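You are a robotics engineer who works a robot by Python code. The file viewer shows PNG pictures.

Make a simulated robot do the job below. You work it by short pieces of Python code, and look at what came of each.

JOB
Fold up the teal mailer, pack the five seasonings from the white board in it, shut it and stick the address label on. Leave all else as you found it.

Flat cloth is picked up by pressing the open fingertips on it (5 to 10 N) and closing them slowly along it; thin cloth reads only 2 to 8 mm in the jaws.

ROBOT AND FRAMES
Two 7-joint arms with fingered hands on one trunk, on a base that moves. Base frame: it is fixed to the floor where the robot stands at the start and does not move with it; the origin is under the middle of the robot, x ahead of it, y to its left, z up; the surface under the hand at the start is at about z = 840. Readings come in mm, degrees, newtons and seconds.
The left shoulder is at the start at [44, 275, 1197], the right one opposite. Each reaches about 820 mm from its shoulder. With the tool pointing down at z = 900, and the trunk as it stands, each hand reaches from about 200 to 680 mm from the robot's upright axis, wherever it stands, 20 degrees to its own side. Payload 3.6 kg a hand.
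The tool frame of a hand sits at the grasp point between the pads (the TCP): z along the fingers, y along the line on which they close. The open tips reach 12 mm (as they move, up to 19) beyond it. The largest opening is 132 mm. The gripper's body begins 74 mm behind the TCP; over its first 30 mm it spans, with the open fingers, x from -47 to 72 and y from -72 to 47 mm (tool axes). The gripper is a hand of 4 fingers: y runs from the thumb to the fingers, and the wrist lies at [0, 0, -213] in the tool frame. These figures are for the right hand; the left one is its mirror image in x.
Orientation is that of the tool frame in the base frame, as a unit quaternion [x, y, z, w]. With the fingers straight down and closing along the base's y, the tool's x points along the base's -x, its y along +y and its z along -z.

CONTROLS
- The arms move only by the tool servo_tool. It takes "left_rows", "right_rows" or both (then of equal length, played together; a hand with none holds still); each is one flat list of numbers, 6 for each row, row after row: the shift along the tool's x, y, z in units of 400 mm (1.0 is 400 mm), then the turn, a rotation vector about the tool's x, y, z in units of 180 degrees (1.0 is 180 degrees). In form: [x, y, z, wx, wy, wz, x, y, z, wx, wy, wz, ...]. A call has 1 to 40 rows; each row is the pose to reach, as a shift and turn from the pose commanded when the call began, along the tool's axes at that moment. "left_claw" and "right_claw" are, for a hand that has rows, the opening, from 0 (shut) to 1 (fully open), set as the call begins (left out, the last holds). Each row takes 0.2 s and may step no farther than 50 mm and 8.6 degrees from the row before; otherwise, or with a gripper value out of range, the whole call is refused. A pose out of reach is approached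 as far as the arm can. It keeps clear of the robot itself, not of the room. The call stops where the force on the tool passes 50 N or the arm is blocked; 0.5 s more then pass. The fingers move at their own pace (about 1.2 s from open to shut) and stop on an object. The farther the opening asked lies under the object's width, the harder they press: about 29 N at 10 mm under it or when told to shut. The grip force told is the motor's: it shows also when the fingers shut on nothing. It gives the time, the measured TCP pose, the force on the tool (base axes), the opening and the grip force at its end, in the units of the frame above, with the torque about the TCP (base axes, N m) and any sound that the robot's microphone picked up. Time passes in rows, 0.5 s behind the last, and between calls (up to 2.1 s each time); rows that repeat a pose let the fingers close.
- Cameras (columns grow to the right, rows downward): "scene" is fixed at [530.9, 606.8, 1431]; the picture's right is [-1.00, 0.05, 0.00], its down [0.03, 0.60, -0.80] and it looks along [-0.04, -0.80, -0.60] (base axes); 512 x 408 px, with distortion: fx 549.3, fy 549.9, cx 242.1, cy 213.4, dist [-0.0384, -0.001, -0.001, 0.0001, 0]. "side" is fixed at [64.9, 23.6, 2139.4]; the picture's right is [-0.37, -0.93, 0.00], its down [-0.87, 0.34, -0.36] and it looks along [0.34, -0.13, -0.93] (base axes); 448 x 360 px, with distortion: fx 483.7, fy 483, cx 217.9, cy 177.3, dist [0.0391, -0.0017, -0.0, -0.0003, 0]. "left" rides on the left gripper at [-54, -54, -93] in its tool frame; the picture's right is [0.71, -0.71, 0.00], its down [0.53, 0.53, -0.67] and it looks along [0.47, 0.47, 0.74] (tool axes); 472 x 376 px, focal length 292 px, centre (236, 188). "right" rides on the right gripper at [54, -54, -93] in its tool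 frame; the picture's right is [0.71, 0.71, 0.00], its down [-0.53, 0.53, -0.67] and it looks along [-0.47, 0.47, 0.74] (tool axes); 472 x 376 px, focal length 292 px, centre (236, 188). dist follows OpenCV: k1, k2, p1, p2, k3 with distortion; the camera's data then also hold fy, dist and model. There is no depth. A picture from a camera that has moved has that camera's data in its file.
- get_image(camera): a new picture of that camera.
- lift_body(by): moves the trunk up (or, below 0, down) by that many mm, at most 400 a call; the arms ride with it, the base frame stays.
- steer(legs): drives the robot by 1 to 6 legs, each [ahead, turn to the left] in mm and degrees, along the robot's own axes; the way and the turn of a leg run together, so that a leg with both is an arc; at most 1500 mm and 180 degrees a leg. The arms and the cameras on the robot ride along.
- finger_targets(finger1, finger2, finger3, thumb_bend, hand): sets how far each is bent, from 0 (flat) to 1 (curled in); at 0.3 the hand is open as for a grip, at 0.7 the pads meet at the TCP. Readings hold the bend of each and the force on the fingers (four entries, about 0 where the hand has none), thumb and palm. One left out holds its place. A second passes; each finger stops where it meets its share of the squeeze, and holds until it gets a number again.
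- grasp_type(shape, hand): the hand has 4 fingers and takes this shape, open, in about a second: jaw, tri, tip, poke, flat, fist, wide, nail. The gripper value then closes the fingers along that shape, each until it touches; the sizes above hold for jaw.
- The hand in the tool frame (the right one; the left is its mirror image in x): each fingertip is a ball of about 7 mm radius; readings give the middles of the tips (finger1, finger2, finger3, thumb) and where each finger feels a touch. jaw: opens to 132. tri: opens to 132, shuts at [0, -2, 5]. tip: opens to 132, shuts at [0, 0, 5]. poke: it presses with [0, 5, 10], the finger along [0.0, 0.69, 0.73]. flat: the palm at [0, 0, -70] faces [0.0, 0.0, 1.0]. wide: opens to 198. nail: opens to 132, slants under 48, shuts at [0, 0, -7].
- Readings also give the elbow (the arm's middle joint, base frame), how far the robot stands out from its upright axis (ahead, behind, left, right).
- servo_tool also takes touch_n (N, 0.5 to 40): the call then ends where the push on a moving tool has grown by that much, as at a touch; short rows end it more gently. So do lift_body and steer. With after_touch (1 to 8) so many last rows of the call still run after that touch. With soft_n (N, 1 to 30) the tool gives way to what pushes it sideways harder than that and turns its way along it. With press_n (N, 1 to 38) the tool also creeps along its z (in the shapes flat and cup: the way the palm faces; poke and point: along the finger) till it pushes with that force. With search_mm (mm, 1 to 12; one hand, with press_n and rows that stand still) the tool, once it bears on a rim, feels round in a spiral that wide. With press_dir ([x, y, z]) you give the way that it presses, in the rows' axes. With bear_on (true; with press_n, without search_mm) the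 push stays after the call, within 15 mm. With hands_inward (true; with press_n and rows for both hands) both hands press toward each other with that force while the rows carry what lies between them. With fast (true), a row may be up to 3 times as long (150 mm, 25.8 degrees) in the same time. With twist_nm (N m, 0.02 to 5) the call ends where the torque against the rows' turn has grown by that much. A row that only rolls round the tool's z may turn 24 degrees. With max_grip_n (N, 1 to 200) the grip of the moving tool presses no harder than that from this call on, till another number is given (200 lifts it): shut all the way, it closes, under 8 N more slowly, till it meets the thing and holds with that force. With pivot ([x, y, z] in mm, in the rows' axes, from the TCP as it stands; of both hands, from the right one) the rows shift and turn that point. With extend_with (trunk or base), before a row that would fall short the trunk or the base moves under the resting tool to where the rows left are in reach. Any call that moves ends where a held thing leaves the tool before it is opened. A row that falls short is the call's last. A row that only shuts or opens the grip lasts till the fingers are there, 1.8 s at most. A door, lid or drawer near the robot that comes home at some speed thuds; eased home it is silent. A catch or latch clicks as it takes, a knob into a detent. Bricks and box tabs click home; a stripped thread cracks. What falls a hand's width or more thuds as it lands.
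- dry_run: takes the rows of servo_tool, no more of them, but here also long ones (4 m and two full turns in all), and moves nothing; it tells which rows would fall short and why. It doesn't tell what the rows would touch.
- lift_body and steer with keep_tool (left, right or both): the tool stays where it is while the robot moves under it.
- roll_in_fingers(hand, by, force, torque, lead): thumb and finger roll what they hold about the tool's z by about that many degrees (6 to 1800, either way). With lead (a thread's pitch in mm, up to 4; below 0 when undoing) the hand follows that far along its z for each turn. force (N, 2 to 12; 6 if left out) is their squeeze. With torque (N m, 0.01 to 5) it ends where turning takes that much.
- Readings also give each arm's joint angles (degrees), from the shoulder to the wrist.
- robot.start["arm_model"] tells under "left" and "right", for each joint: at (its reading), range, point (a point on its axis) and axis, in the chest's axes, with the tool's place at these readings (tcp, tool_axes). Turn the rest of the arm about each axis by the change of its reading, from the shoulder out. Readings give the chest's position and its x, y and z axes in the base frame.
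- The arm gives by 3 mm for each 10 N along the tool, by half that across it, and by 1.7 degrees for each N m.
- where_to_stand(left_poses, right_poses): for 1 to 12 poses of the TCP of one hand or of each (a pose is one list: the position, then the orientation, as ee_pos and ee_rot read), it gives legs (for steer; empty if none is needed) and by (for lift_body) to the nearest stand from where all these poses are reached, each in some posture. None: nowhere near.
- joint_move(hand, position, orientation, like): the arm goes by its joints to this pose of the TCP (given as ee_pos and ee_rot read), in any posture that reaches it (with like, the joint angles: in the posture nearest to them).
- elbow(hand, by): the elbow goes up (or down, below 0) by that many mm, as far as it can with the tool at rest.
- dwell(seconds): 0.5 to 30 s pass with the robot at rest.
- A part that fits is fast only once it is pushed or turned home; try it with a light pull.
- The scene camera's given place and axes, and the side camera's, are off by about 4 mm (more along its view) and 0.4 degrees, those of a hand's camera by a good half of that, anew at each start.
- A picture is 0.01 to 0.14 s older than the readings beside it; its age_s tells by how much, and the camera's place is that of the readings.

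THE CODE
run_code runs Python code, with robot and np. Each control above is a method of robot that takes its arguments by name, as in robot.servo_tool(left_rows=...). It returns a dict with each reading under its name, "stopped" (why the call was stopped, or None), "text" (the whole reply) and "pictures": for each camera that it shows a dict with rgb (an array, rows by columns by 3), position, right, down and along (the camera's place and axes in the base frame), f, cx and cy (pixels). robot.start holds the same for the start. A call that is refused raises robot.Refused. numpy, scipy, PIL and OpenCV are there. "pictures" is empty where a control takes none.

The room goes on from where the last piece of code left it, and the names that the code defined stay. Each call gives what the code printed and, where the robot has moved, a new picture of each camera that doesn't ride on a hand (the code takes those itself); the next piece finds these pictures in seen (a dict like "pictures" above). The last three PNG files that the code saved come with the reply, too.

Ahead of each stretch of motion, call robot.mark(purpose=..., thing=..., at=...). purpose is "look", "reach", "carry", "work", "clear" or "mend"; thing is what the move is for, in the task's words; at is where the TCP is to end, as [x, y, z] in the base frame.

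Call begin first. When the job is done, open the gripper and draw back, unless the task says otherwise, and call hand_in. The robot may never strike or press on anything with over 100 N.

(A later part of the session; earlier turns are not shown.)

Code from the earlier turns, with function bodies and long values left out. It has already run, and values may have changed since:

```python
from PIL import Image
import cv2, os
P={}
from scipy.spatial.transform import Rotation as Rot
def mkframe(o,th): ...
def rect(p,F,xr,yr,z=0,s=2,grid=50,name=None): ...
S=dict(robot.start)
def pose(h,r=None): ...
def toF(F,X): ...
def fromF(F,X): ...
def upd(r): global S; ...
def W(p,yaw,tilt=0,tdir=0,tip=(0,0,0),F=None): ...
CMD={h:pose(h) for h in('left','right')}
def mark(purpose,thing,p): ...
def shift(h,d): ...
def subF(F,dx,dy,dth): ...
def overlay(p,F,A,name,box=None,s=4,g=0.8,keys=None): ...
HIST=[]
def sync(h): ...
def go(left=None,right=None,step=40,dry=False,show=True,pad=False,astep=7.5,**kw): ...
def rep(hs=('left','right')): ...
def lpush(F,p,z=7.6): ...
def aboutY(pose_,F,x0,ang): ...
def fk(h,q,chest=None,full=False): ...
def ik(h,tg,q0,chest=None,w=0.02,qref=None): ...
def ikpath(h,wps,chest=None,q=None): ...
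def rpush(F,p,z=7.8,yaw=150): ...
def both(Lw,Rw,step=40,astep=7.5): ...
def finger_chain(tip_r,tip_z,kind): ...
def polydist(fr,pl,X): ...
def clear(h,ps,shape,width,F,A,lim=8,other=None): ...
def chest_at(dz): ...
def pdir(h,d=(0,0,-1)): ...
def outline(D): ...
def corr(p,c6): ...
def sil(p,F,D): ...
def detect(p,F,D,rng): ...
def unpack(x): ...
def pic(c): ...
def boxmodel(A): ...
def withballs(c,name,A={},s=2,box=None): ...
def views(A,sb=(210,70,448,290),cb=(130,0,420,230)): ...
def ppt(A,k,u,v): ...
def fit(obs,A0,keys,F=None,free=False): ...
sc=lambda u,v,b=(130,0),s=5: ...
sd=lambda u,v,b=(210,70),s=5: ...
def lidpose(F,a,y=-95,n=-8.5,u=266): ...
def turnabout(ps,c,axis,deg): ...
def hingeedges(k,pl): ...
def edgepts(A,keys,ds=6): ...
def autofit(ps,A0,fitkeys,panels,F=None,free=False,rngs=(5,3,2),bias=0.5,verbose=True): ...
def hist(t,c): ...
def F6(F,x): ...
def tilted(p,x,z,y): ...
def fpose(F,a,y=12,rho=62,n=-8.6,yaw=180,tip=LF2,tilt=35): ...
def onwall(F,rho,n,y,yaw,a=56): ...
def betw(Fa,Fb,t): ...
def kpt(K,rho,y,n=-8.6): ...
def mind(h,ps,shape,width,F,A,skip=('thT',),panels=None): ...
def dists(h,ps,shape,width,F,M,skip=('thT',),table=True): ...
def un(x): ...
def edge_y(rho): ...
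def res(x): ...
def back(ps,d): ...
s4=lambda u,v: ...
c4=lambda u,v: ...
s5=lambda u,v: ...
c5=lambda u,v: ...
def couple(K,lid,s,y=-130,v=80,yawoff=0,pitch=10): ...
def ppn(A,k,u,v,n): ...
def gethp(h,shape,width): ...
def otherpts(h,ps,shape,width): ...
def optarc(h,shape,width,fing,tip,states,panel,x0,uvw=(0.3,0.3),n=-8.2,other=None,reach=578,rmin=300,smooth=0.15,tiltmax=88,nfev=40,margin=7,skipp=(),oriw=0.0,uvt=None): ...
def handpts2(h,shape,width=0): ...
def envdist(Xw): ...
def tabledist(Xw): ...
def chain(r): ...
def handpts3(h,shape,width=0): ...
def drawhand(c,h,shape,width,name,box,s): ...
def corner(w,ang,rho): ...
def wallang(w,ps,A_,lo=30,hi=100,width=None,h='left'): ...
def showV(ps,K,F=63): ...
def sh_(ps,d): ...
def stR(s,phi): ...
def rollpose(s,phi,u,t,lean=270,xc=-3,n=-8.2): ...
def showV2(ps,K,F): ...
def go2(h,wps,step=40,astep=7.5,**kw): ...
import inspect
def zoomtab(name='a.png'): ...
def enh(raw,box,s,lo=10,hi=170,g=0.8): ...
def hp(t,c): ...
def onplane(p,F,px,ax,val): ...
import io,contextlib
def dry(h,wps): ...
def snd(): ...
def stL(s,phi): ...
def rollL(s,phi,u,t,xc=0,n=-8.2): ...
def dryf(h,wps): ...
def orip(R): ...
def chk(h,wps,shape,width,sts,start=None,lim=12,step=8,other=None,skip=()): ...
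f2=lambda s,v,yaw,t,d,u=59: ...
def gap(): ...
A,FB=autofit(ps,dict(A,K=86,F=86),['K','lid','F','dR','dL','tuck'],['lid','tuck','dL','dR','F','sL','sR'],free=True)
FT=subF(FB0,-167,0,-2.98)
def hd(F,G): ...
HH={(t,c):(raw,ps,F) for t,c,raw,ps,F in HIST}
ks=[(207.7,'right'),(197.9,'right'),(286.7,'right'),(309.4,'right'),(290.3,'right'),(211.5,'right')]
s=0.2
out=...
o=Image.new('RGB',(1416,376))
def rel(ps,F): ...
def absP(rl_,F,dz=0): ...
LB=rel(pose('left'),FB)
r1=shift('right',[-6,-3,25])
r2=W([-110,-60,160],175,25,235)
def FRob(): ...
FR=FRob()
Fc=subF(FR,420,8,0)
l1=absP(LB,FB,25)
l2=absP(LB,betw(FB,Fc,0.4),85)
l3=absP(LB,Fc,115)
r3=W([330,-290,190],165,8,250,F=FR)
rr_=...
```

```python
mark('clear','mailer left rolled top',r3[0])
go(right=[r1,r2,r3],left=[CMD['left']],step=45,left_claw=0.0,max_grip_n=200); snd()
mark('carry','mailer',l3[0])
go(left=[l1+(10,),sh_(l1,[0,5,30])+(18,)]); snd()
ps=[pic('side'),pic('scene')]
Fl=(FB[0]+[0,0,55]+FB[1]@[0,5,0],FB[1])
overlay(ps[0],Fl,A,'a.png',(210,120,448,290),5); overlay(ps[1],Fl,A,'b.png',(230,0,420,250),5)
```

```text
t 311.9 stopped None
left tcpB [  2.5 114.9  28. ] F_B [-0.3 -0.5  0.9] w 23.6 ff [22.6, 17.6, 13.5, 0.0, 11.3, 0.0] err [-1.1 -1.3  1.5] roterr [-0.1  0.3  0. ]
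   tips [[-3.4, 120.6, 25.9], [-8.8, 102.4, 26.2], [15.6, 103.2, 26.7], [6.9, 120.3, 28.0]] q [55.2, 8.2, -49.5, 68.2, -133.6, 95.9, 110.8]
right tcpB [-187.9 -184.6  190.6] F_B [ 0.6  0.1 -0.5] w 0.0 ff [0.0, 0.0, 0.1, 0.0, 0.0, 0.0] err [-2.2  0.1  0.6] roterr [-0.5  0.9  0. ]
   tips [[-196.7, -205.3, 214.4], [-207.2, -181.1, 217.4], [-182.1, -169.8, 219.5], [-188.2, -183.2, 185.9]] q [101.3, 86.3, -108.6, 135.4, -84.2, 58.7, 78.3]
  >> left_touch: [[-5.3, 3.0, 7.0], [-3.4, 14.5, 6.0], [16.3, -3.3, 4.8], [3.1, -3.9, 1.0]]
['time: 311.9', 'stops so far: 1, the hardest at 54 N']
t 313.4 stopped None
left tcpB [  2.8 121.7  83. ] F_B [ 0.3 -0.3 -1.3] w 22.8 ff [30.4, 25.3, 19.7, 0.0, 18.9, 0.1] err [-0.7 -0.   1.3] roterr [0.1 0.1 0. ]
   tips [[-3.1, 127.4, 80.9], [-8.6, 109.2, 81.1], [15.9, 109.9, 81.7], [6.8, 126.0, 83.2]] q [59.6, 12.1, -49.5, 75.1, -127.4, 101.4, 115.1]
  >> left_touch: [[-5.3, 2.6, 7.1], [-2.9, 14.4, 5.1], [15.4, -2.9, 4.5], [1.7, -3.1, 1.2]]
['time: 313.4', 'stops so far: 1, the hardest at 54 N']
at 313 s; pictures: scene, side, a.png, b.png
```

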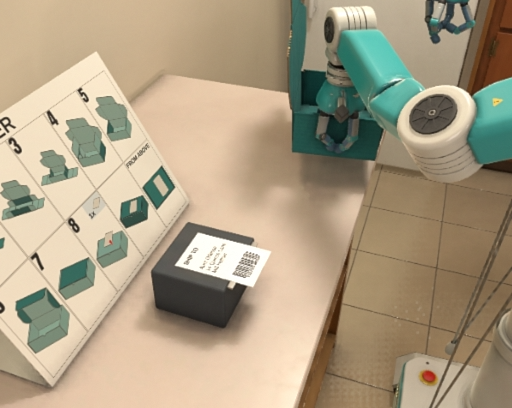

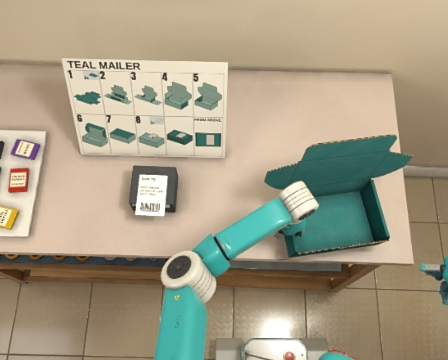

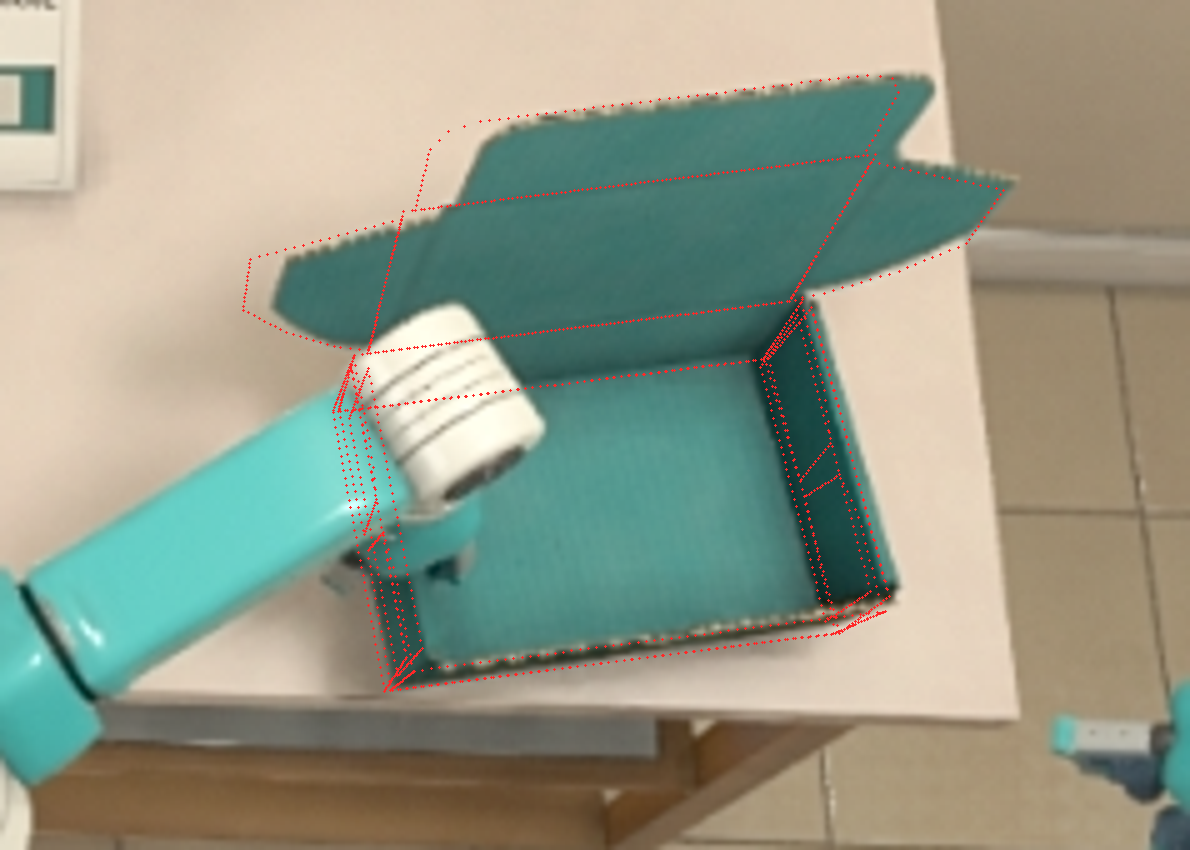

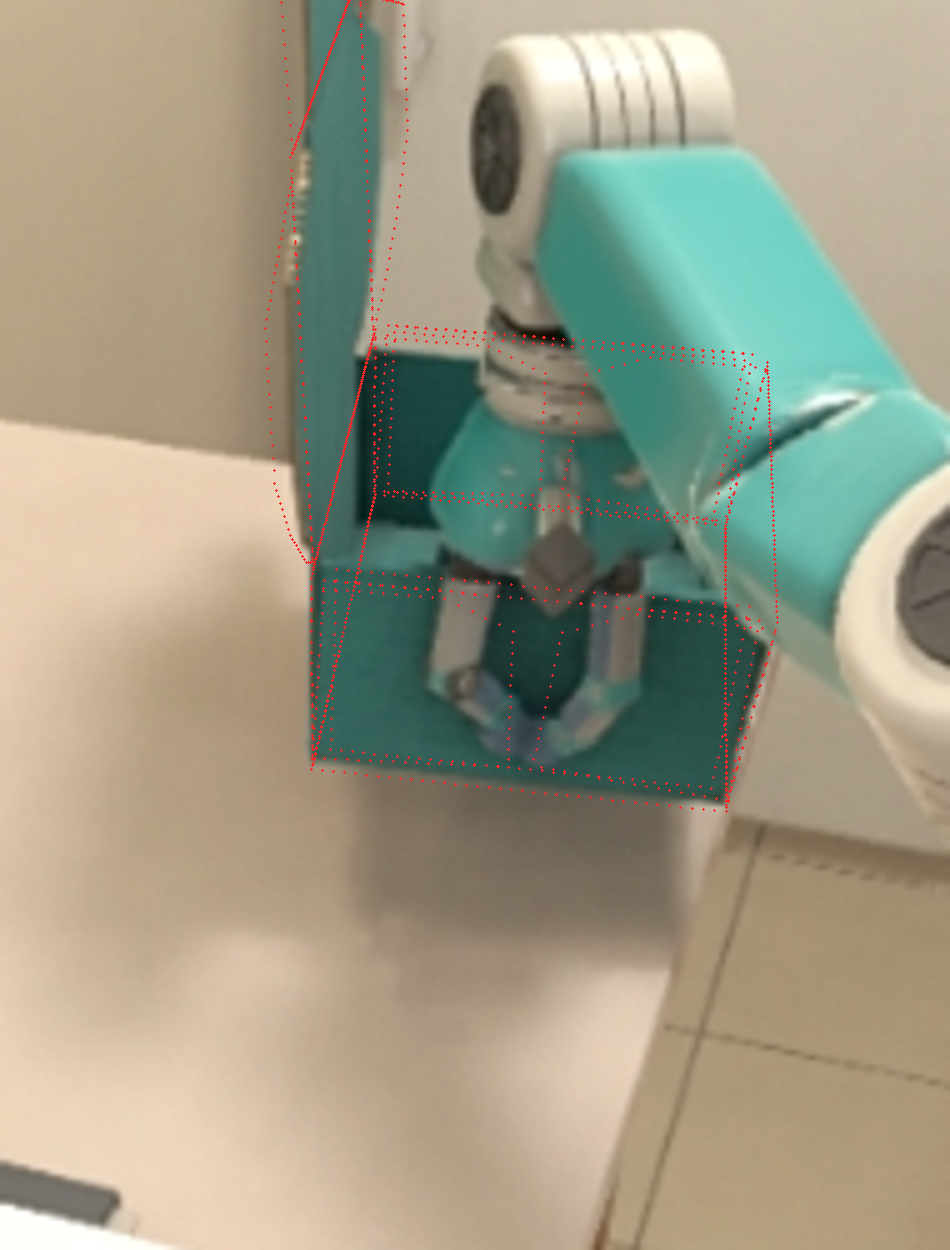

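```python
go(left=[l2,l3],step=25); snd()
print(S['stands out'],toF(FT,S['left_elbow']),toF(FT,S['right_elbow']))
relL=rel(CMD['left'],FRob()); relR=rel(CMD['right'],FRob())
mark('carry','mailer',fromF(FT,[110,745,140]))
r=upd(robot.steer(legs=[[0,81.5],[569,0],[60,-83.7]])); snd(); print(S['stopped'])
FR=FRob(); print(toF(FT,FR[0]),hd(FR,FT))
CMD['left']=absP(relL,FR); CMD['right']=absP(relR,FR)
for h in('left','right'): print(h,toF(FT,pose(h)[0]),toF(FT,CMD[h][0]),S[h+'_grip_width'])
pic('left'); enh(P['left'],(0,0,472,376),2,0,255,0.8).save('c.png')
```

```text
t 314.9 stopped None
left tcpB [-41.4 214.3 141.8] F_B [-0.6 -0.  -0.7] w 22.8 ff [31.3, 25.8, 19.3, 0.0, 18.3, 0.0] err [-2.  -0.2  0.1] roterr [-0.4 -0.2  0.1]
   tips [[-46.5, 220.7, 139.6], [-54.2, 203.3, 139.9], [-29.9, 200.9, 140.7], [-36.9, 218.1, 142.0]] q [65.1, 37.7, -59.7, 104.8, -105.7, 97.9, 122.3]
  >> left_touch: [[-4.8, 2.9, 6.7], [-2.8, 15.1, 5.5], [14.5, -3.0, 4.4], [2.0, -3.9, 1.5]]
['time: 314.9', 'stops so far: 1, the hardest at 54 N']
[470.0, 254.0, 458.0, 614.0] [-110.   419.4  324. ] [-216.6 -514.3  524. ]
['time: 326.0', 'stops so far: 1, the hardest at 54 N']
None
[-317.1  649.     0. ] 1.079999999999993
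left [109.5 779.8 142.5] [104.  781.7 141.7] 22.0
right [ 21.  362.8 190.5] [ 18.3 365.3 190. ] 0.0
at 326 s; pictures: scene, side, c.png
```

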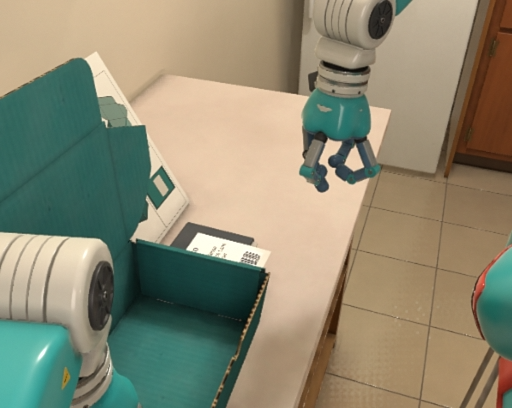

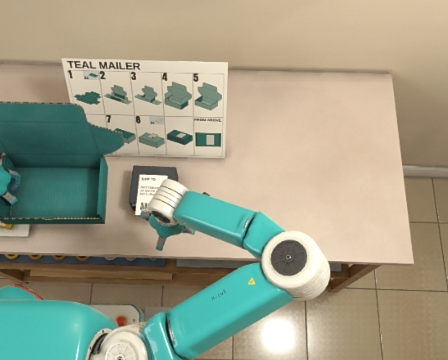

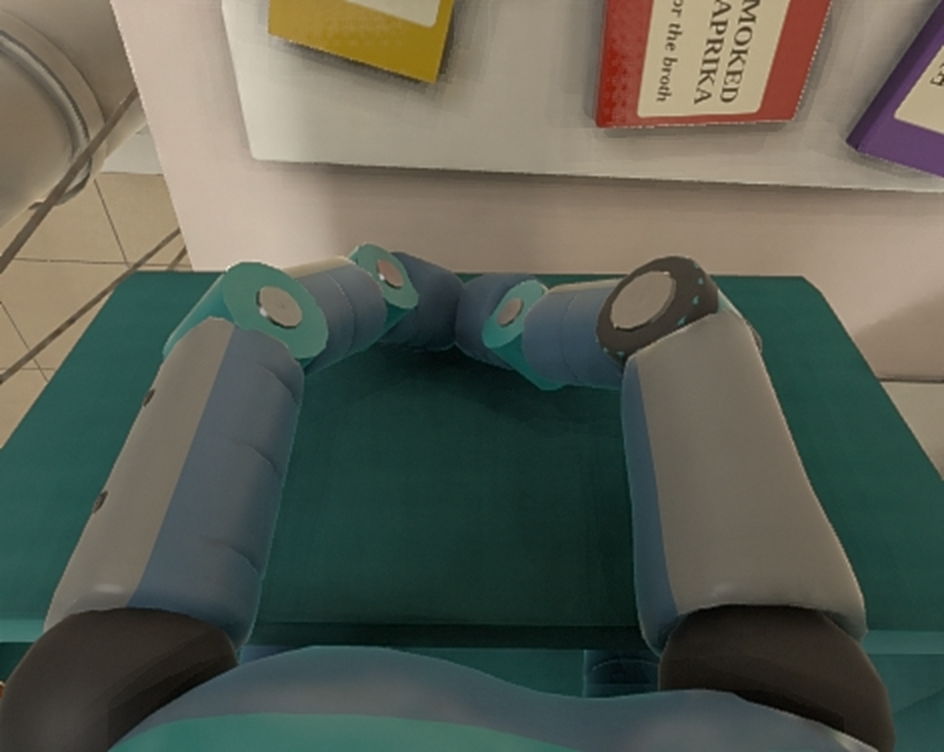

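```python
sync('left'); sync('right')
pl_=pose('left'); Rb=pl_[1]@LB[1].T; Fh=(pl_[0]-Rb@LB[0],Rb)
def tweak(F,x): 
    piv=fromF(F,LB[0]); R=Rot.from_rotvec(F[1]@np.radians(x[3:])).as_matrix(); return (piv+R@(F[0]-piv)+F[1]@x[:3],R@F[1])
Fh=tweak(Fh,np.array([0,0,0,4,0,2.]))
print(toF(FT,Fh[0]),hd(Fh,FT))
ps=[pic('side'),pic('scene')]
overlay(ps[0],Fh,A,'a.png',(0,80,200,260),6); overlay(ps[1],Fh,A,'b.png',(0,30,330,408),3)
im=rect(P['left'],FT,(-20,340),(680,900),z=8,s=3,grid=20,name='c.png')
```

```text
[111.9 665.1 107.9] 2.911726287751702
at 326 s; pictures: a.png, b.png, c.png
```

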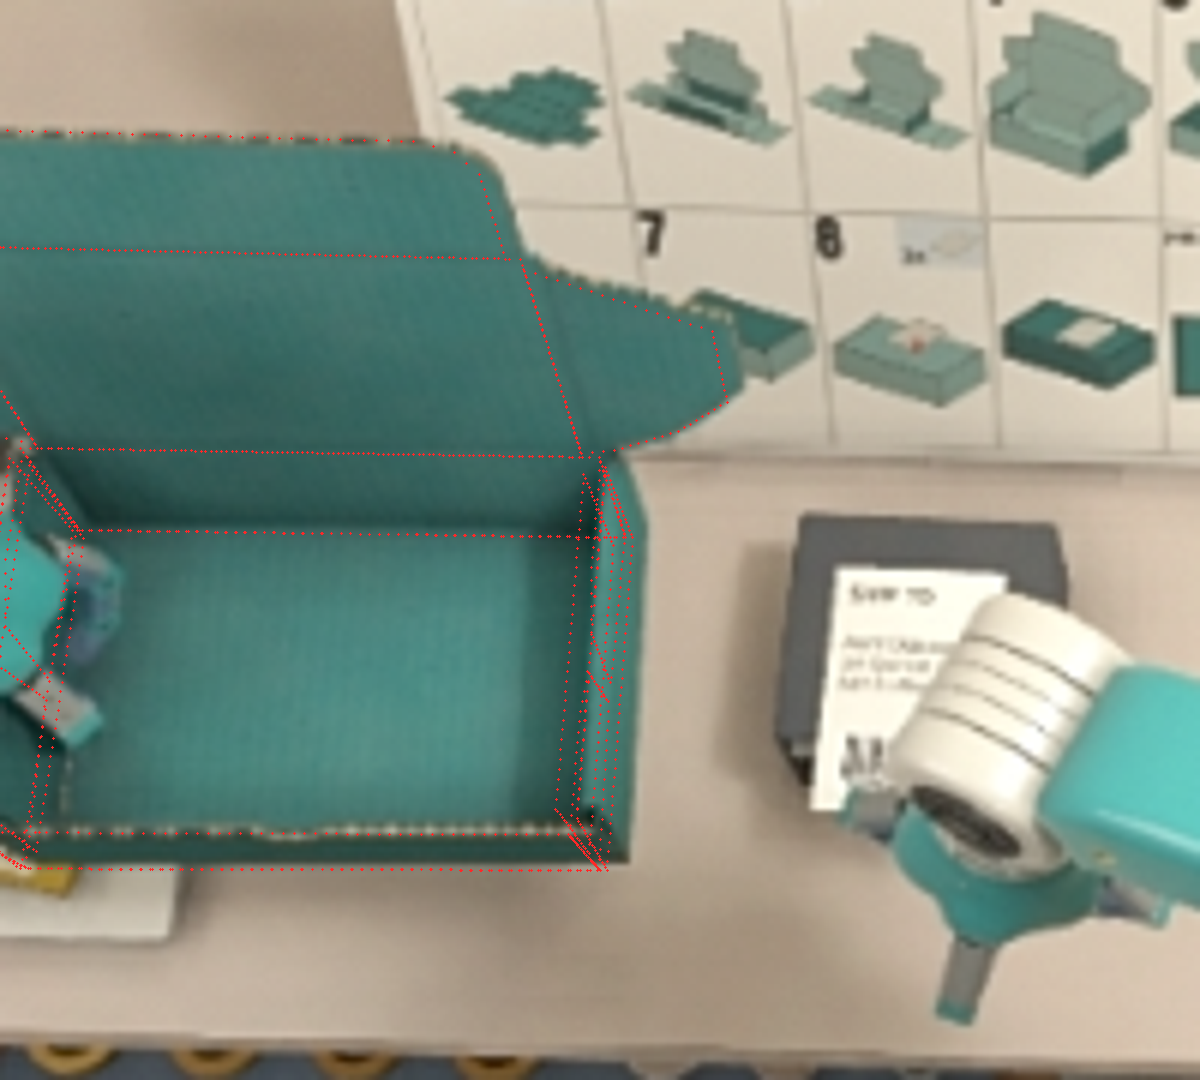

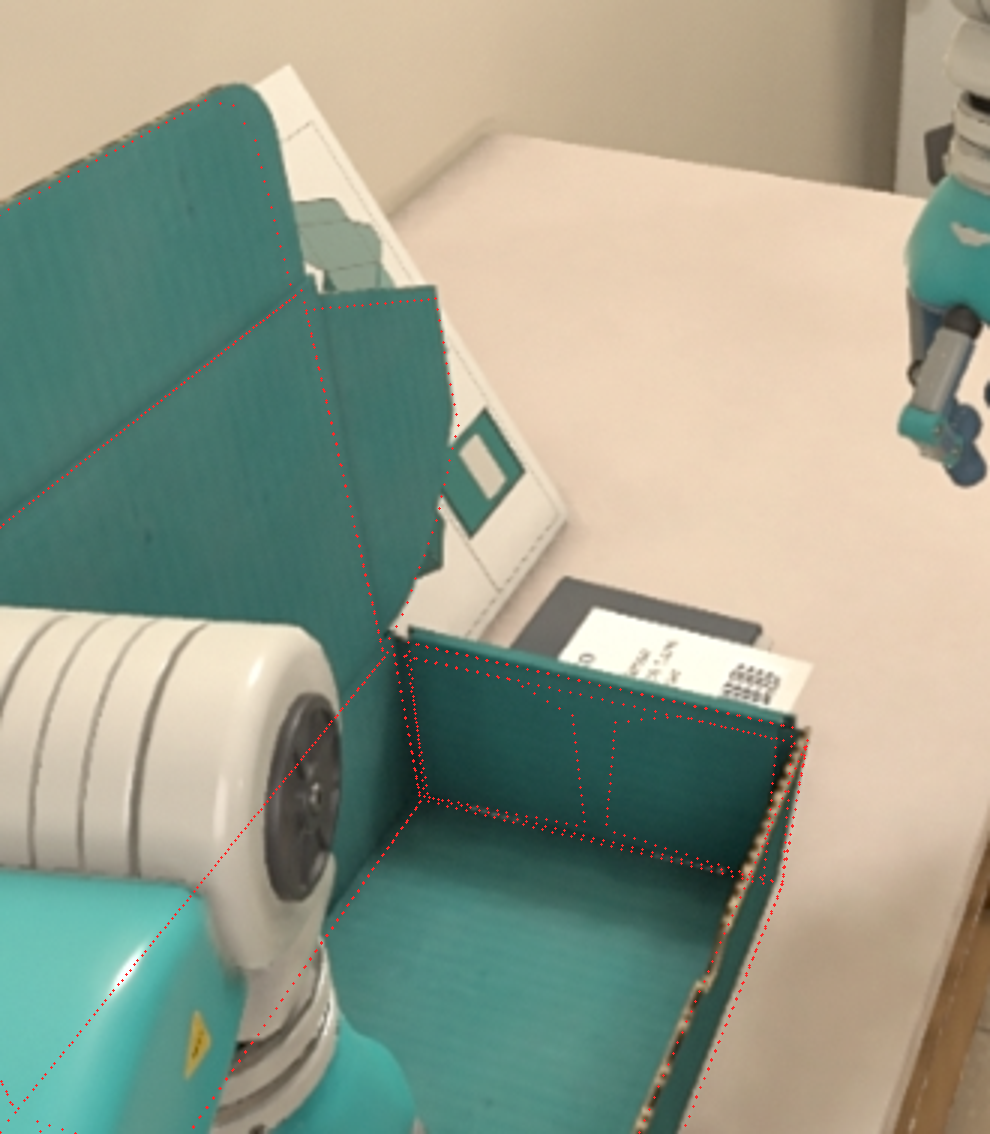

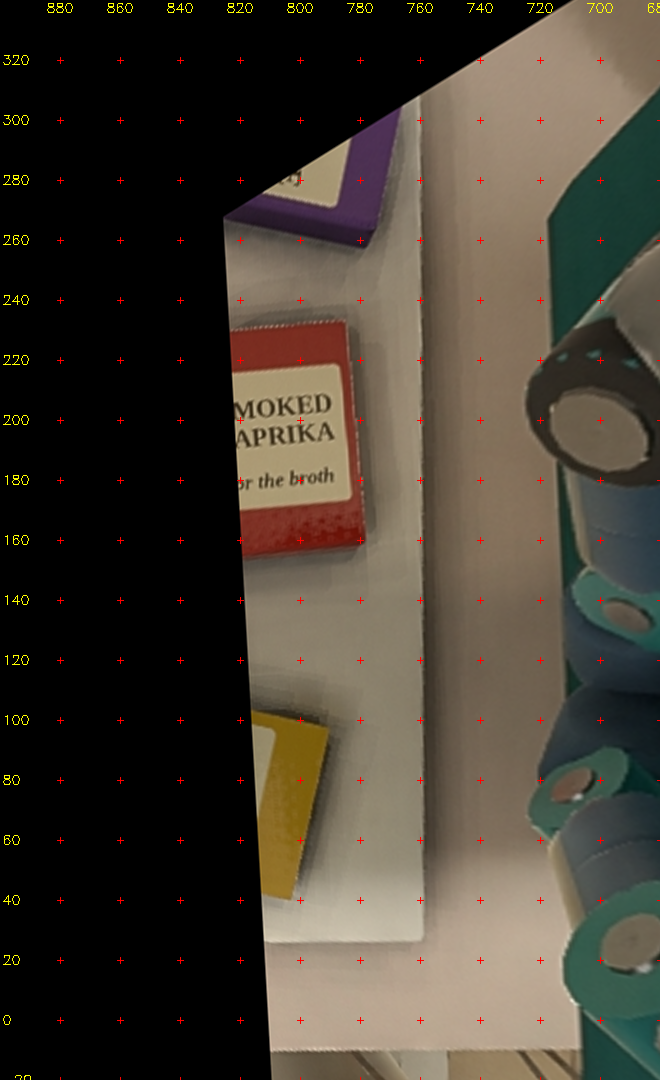

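```python
LBh=rel(pose('left'),Fh)
def tiltF(F,rx): return (F[0],F[1]@Rot.from_rotvec([np.radians(rx),0,0]).as_matrix())
Ft=subF(FT,84,631,0)
l1=absP(LBh,tiltF(Ft,1.5),95); l2=absP(LBh,tiltF(Ft,1),22)
print(toF(FT,l1[0]),toF(FT,l2[0]),dryf('left',[l1,l2]))
mark('carry','mailer',l2[0])
go(left=[l1,l2],step=20); snd()
pl_=pose('left'); Rb=pl_[1]@LBh[1].T; Fh=(pl_[0]-Rb@LBh[0],Rb); print(toF(FT,Fh[0]),hd(Fh,FT))
ps=[pic('side'),pic('scene')]
overlay(ps[0],Fh,A,'a.png',(0,100,200,270),6); overlay(ps[1],Fh,A,'b.png',(0,100,330,408),3)
pic('left'); overlay(P['left'],Fh,A,'c.png',None,2)
```

```text
[ 87.5 744.5 124.7] [ 87.5 746.9  50.7] every row is in reach
t 328.7 stopped None
left tcpB [139.9 782.8  49.4] F_B [ 1.  -0.4 -0.9] w 22.0 ff [34.4, 29.7, 20.0, 0.0, 19.5, 0.0] err [-0.6  0.2 -1.3] roterr [-0.   0.2 -0.2]
   tips [[135.3, 789.5, 47.0], [126.3, 772.8, 48.2], [149.6, 769.3, 48.6], [144.9, 787.4, 47.6]] q [57.5, 31.8, -66.7, 101.3, -115.6, 88.3, 120.6]
  >> left_touch: [[-6.1, 2.9, 7.6], [-2.9, 14.7, 4.2], [14.3, -3.4, 4.0], [2.0, -3.3, 1.1]]
['time: 328.7', 'stops so far: 1, the hardest at 54 N']
[ 82.9 630.7  20.8] -0.1605183426099721
at 329 s; pictures: scene, side, a.png, b.png, c.png
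```

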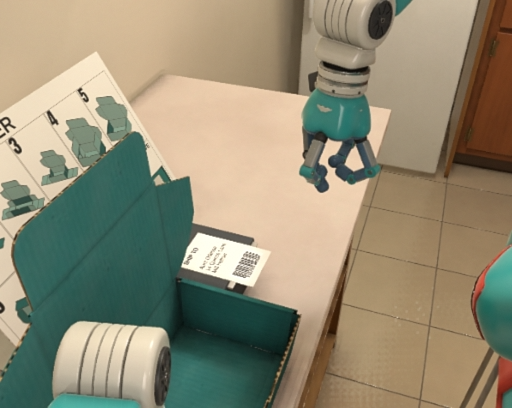

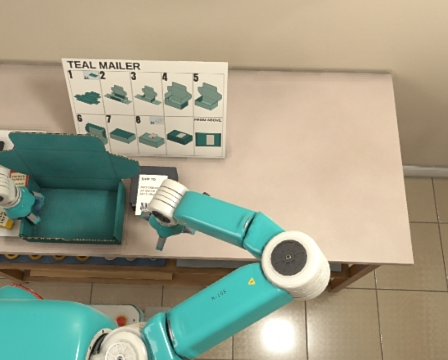

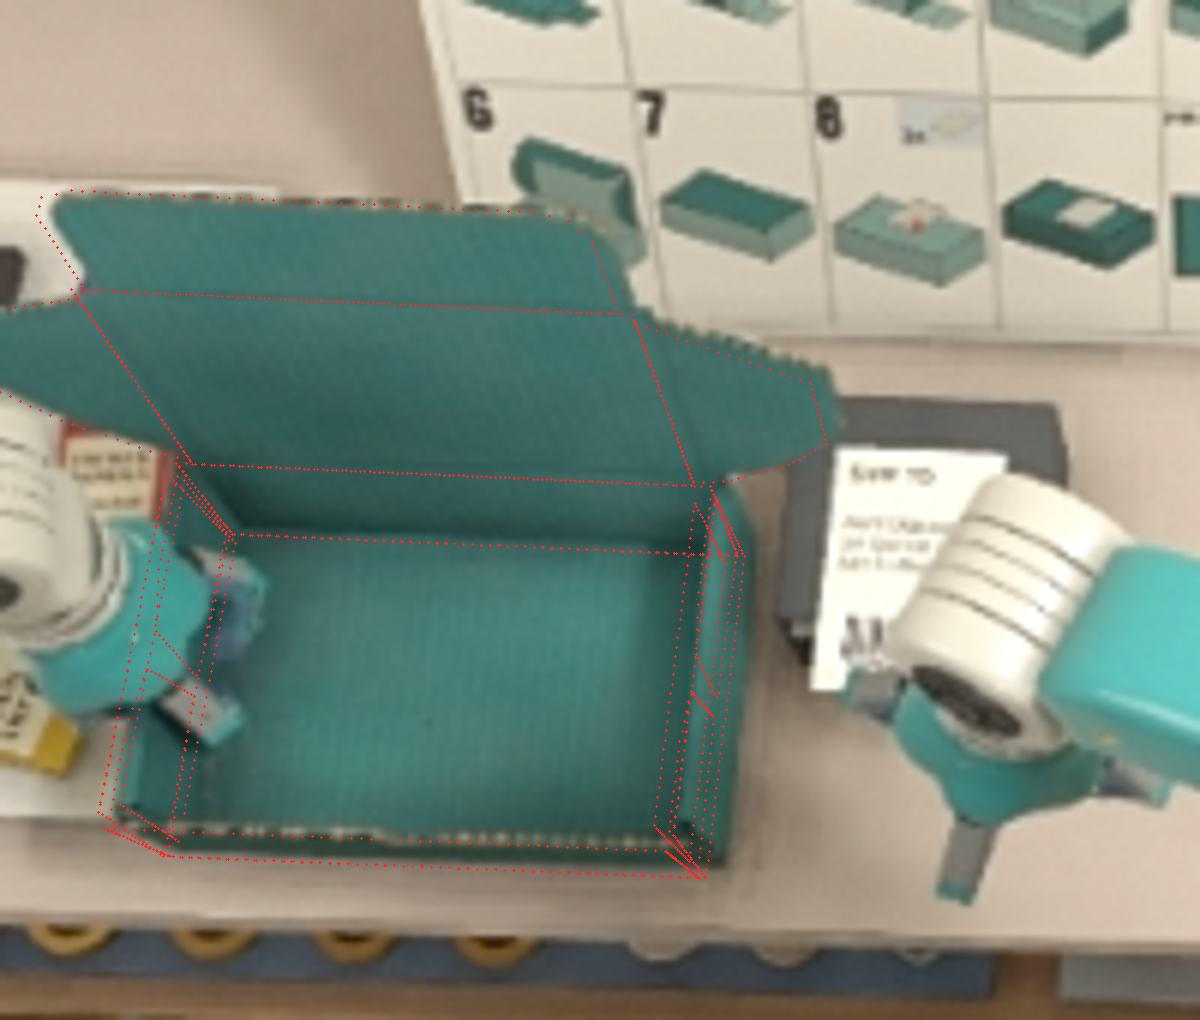

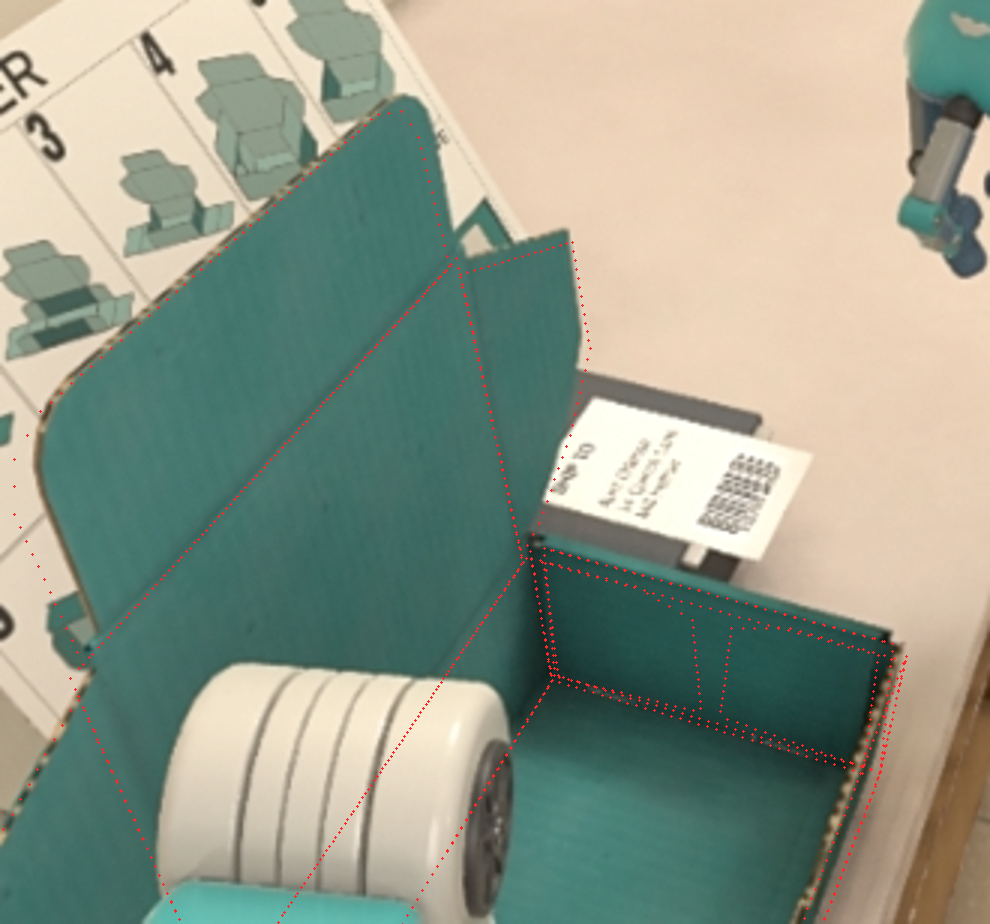

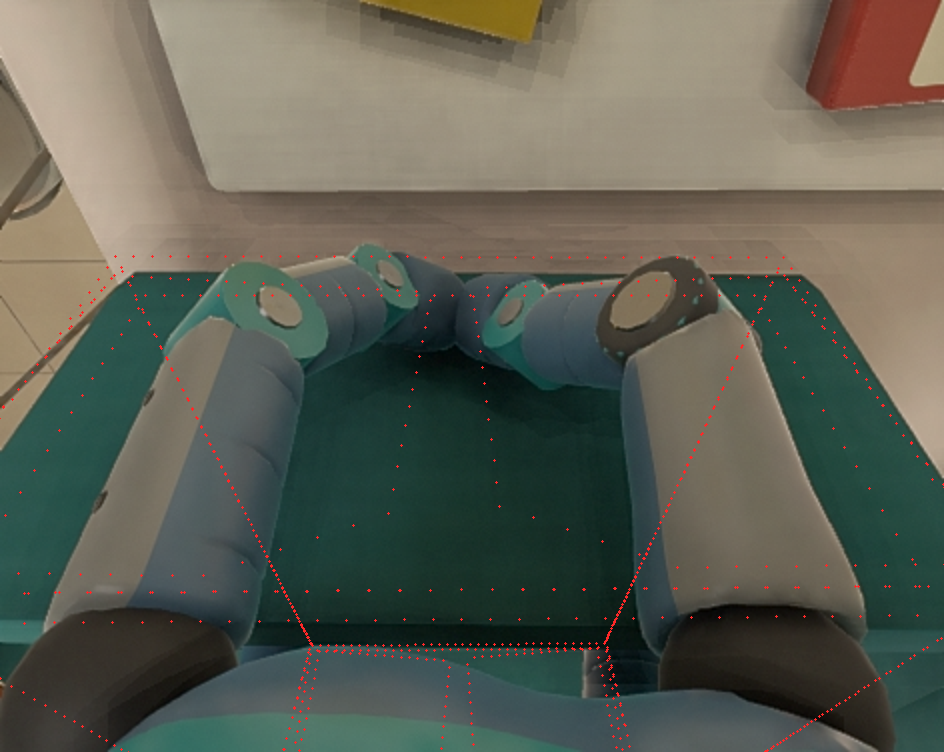

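```python
Ft=subF(FT,84,623,-0.5)
l3=absP(LBh,tiltF(Ft,0.5),9); l4=absP(LBh,tiltF(Ft,0),-4)
mark('carry','mailer',l4[0])
go(left=[l3+(10,),l4+(4,)],touch_n=3); snd()
print(toF(FT,pose('left')[0]))
```

```text
t 330.8 stopped stopped in row 6 (left hand): the force on the tool changed by as much as was asked; the commanded pose now lies on the row's line, as far along as the tool got
left tcpB [138.6 774.8  26.3] F_B [0.5 0.3 0. ] w 23.1 ff [33.8, 29.6, 23.4, 0.1, 23.5, 0.0] err [0. 0. 0.] roterr [0. 0. 0.]
   tips [[134.1, 781.4, 23.8], [124.9, 764.9, 25.3], [148.2, 761.1, 25.7], [143.4, 778.2, 26.4]] q [55.9, 29.9, -68.1, 98.1, -117.7, 85.2, 118.8]
  >> left_touch: [[-6.0, 3.1, 7.9], [-2.6, 15.0, 5.6], [15.1, -3.2, 4.5], [1.7, -3.9, 1.6]]
['time: 330.8', 'stops so far: 1, the hardest at 54 N', "stopped in row 6 (left hand): the force on the tool changed by as much as was asked; the commanded pose now lies on the row's line, as far along as the tool got"]
[ 86.9 738.8  26.3]
at 331 s; pictures: scene, side
```

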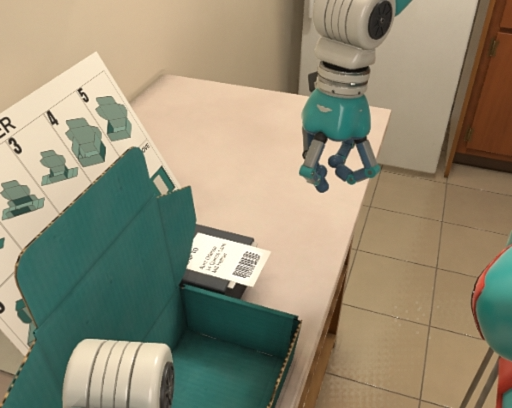

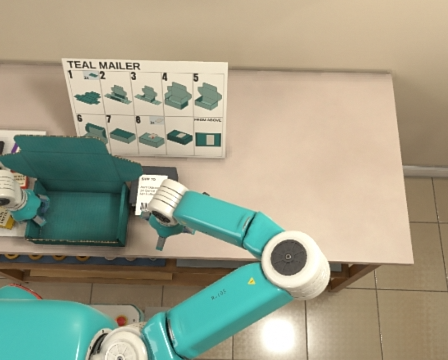

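```python
FB=subF(FT,85,617,0); sync('left')
c=toF(FT,pose('left')[0])
u1=W([c[0],c[1]-2,50],225,0,0,F=FT); u2=W([c[0]-5,c[1]-1,108],225,0,0,F=FT)
lk1=W([85,850,165],225,3,270,F=FT); lk=W([140,915,190],222,10,280,F=FT)
chk('left',[u1,u2],'jaw',45,A,lim=12); chk('left',[lk1,lk],'jaw',132,A,start=u2,lim=25)
print(dryf('left',[u1,u2,lk1,lk]))
mark('clear','mailer',u2[0])
go(left=[CMD['left'],CMD['left'],u1,u2],step=30,left_claw=0.35,show=False); snd()
mark('reach','seasonings',lk[0])
go(left=[lk1,lk],step=40,left_claw=1.0); snd()
pic('left'); enh(P['left'],(0,0,472,376),3,0,255,0.8).save('c.png')
ps=[pic('side'),pic('scene')]
A,FB=autofit(ps,dict(A),['K','lid','F','dR','dL','tuck'],['lid','tuck','dL','dR','F','sL','sR'],free=True); print(toF(FT,FB[0]),hd(FB,FT))
overlay(ps[0],FB,A,'a.png',(0,100,200,270),6); overlay(ps[1],FB,A,'b.png',(0,100,330,408),3)
```

```text
0 [  2. 120.  50.] iL/f2T:4 iL/f3T:4 iL/f2c:6 iL/f3c:6 iL/f2b:7 iL/f3b:7 eFL/f2T:8
1 [ -3. 121. 108.] iL/f2T:4 iL/f3T:4 rL/f2T:4 rL/f3T:4 iL/f2c:6 iL/f3c:6 rL/f2c:6 rL/f3c:7 iL/f2b:8 iL/f3b:8 eFL/f2T:9 eKL/f3T:9
0 [  0. 233. 165.] 
1 [ 55. 298. 190.] dL/f3T:25
every row is in reach
['time: 333.9', 'stops so far: 1, the hardest at 54 N']
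t 335.7 stopped None
left tcpB [ 56.8 298.5 188.6] F_B [-0.5 -0.3  0.2] w 131.4 ff [0.0, 0.0, 0.1, 0.0, 0.1, 0.0] err [ 1.8  0.5 -1.4] roterr [-0.1  0.   0.2]
   tips [[7.8, 352.6, 193.1], [3.5, 252.0, 176.9], [105.6, 245.9, 171.9], [110.8, 348.0, 190.4]] q [72.5, 54.7, -64.9, 101.2, -96.4, 100.5, 101.4]
['time: 335.7', 'stops so far: 1, the hardest at 54 N']
{'K': 83.8, 'lid': 0.2, 'F': 85.1, 'dR': 5.7, 'dL': -0.6, 'tuck': -1.3} [-0.   1.2 -0.6] [72, 63] rms 0.49
[ 85.  618.2   0. ] -0.6436107430179977
at 336 s; pictures: scene, side, c.png, a.png, b.png
```

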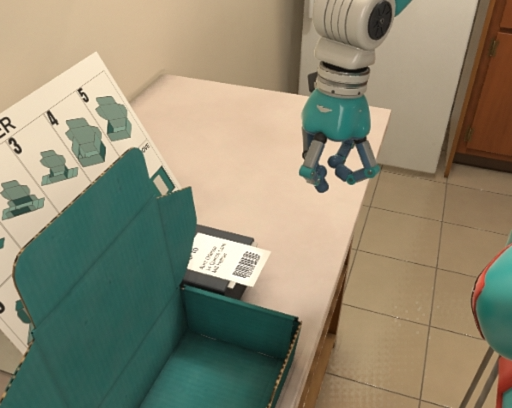

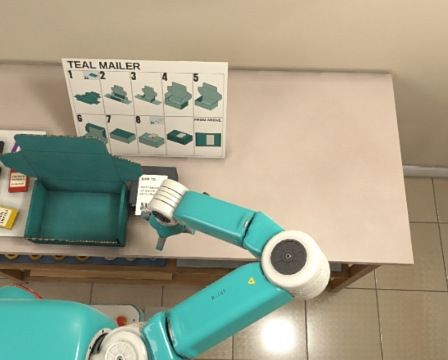

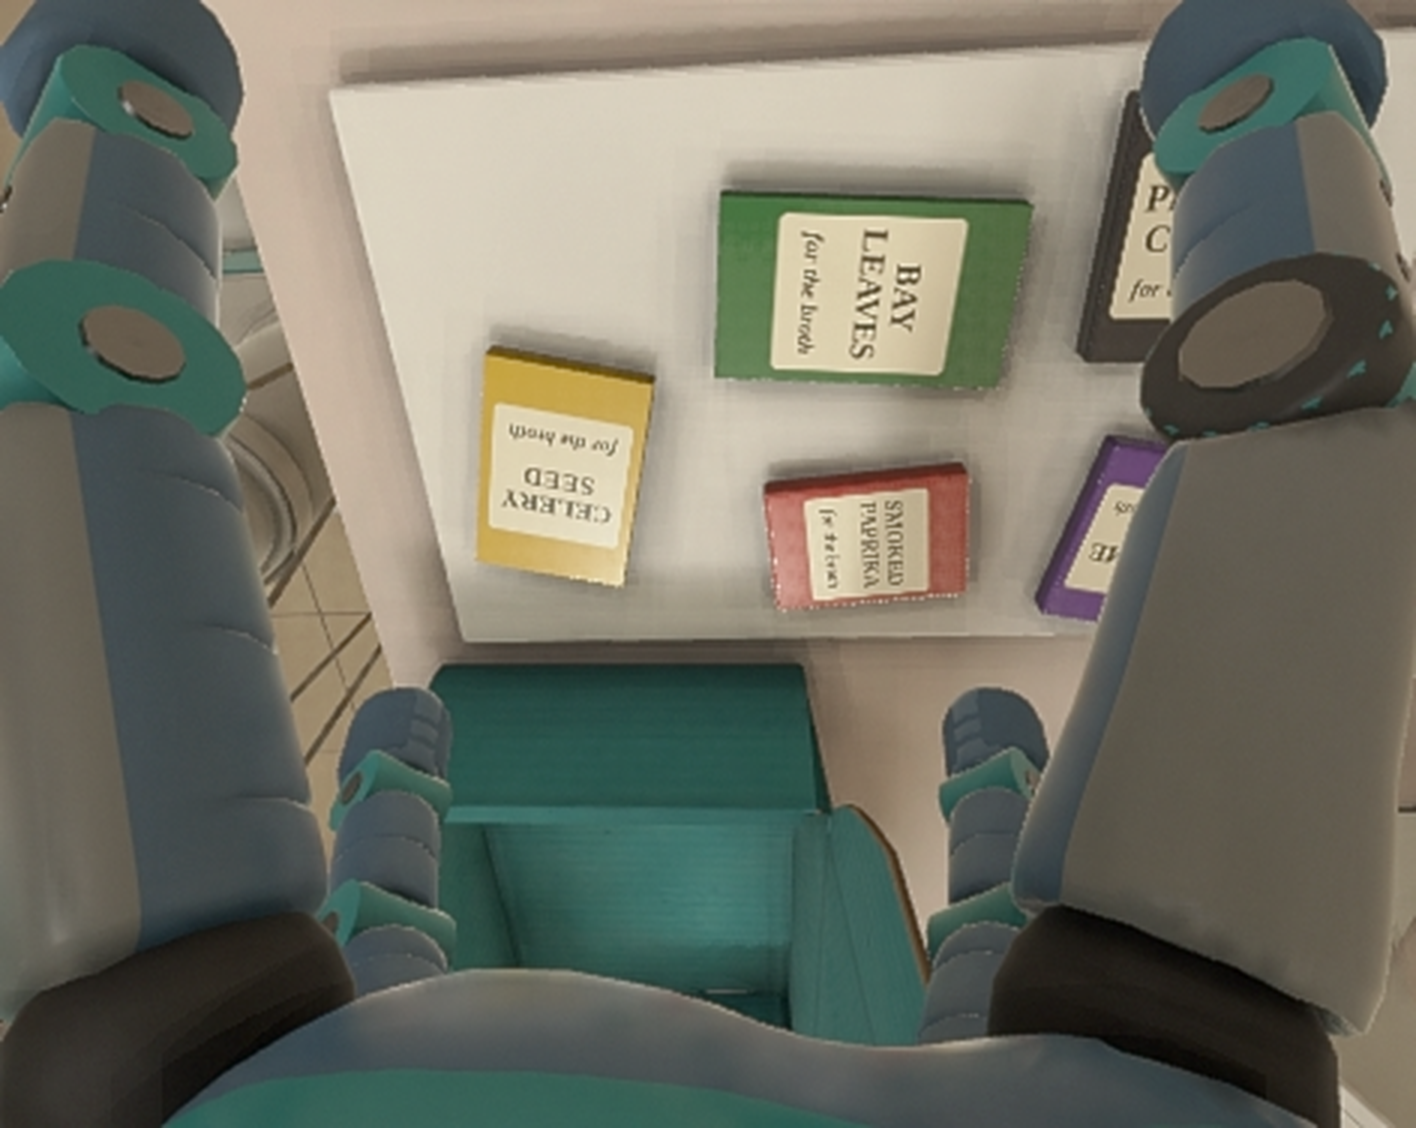

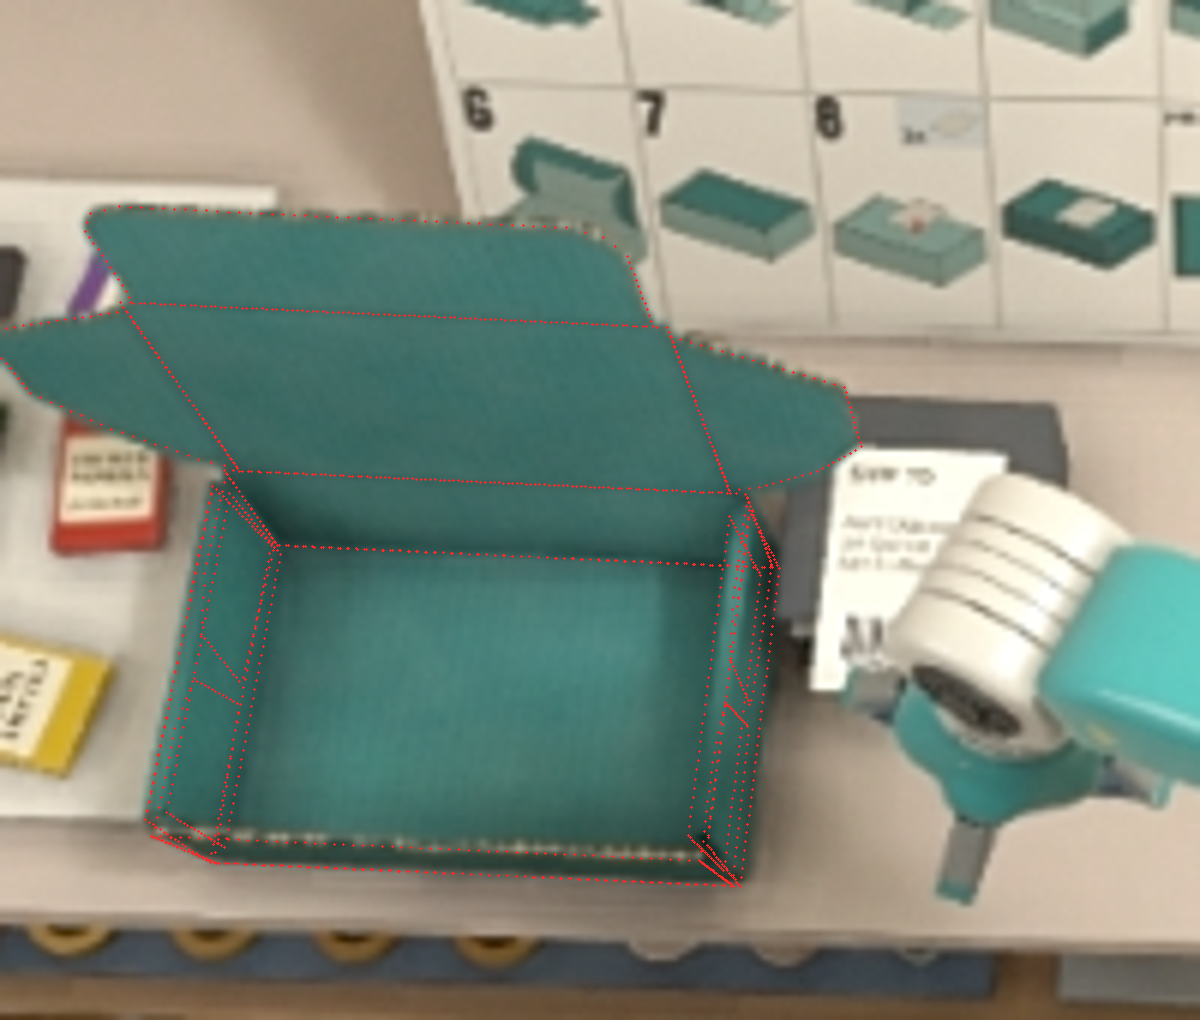

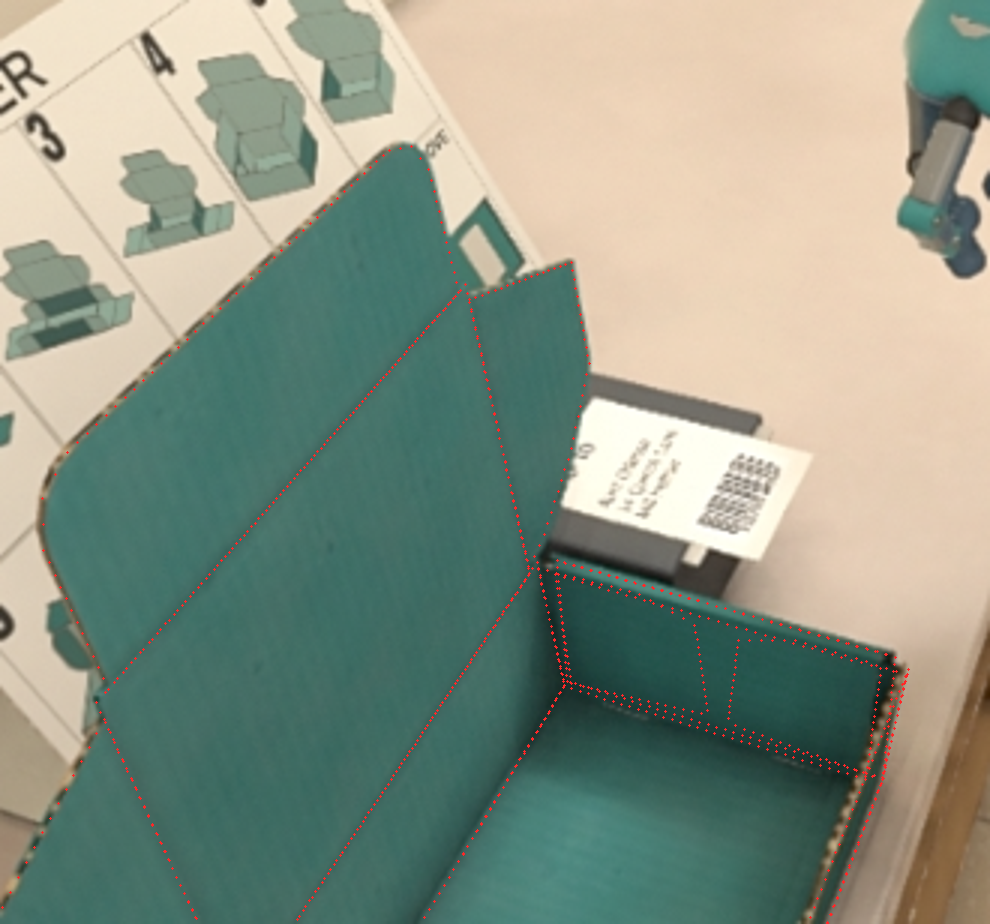

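```python
HH={(t,c):(raw,ps,F) for t,c,raw,ps,F in HIST}
pA,_=hp(335.7,'left'); pB,_=hp(326.0,'left'); pC,_=hp(328.7,'left'); pS,_=hp(309.4,'side')
def gridzoom(p,box,s,name,g=0.7,stepg=10):
    im=np.array(enh(p,box,s,0,255,g))
    for x in range((box[0]//stepg+1)*stepg,box[2],stepg):
        cv2.putText(im,str(x),(int((x-box[0])*s)-12,12),0,0.4,(255,0,0),1)
        for y in range((box[1]//stepg+1)*stepg,box[3],stepg): cv2.drawMarker(im,(int((x-box[0])*s),int((y-box[1])*s)),(0,0,255),0,5,1)
    for y in range((box[1]//stepg+1)*stepg,box[3],stepg): cv2.putText(im,str(y),(0,int((y-box[1])*s)+4),0,0.4,(255,0,0),1)
    Image.fromarray(im).save(name)
gridzoom(pA,(145,20,400,220),6,'a.png'); gridzoom(pB,(110,0,472,110),4,'b.png'); gridzoom(pC,(90,0,472,110),4,'c.png')
```

```text
at 336 s; pictures: a.png, b.png, c.png
```

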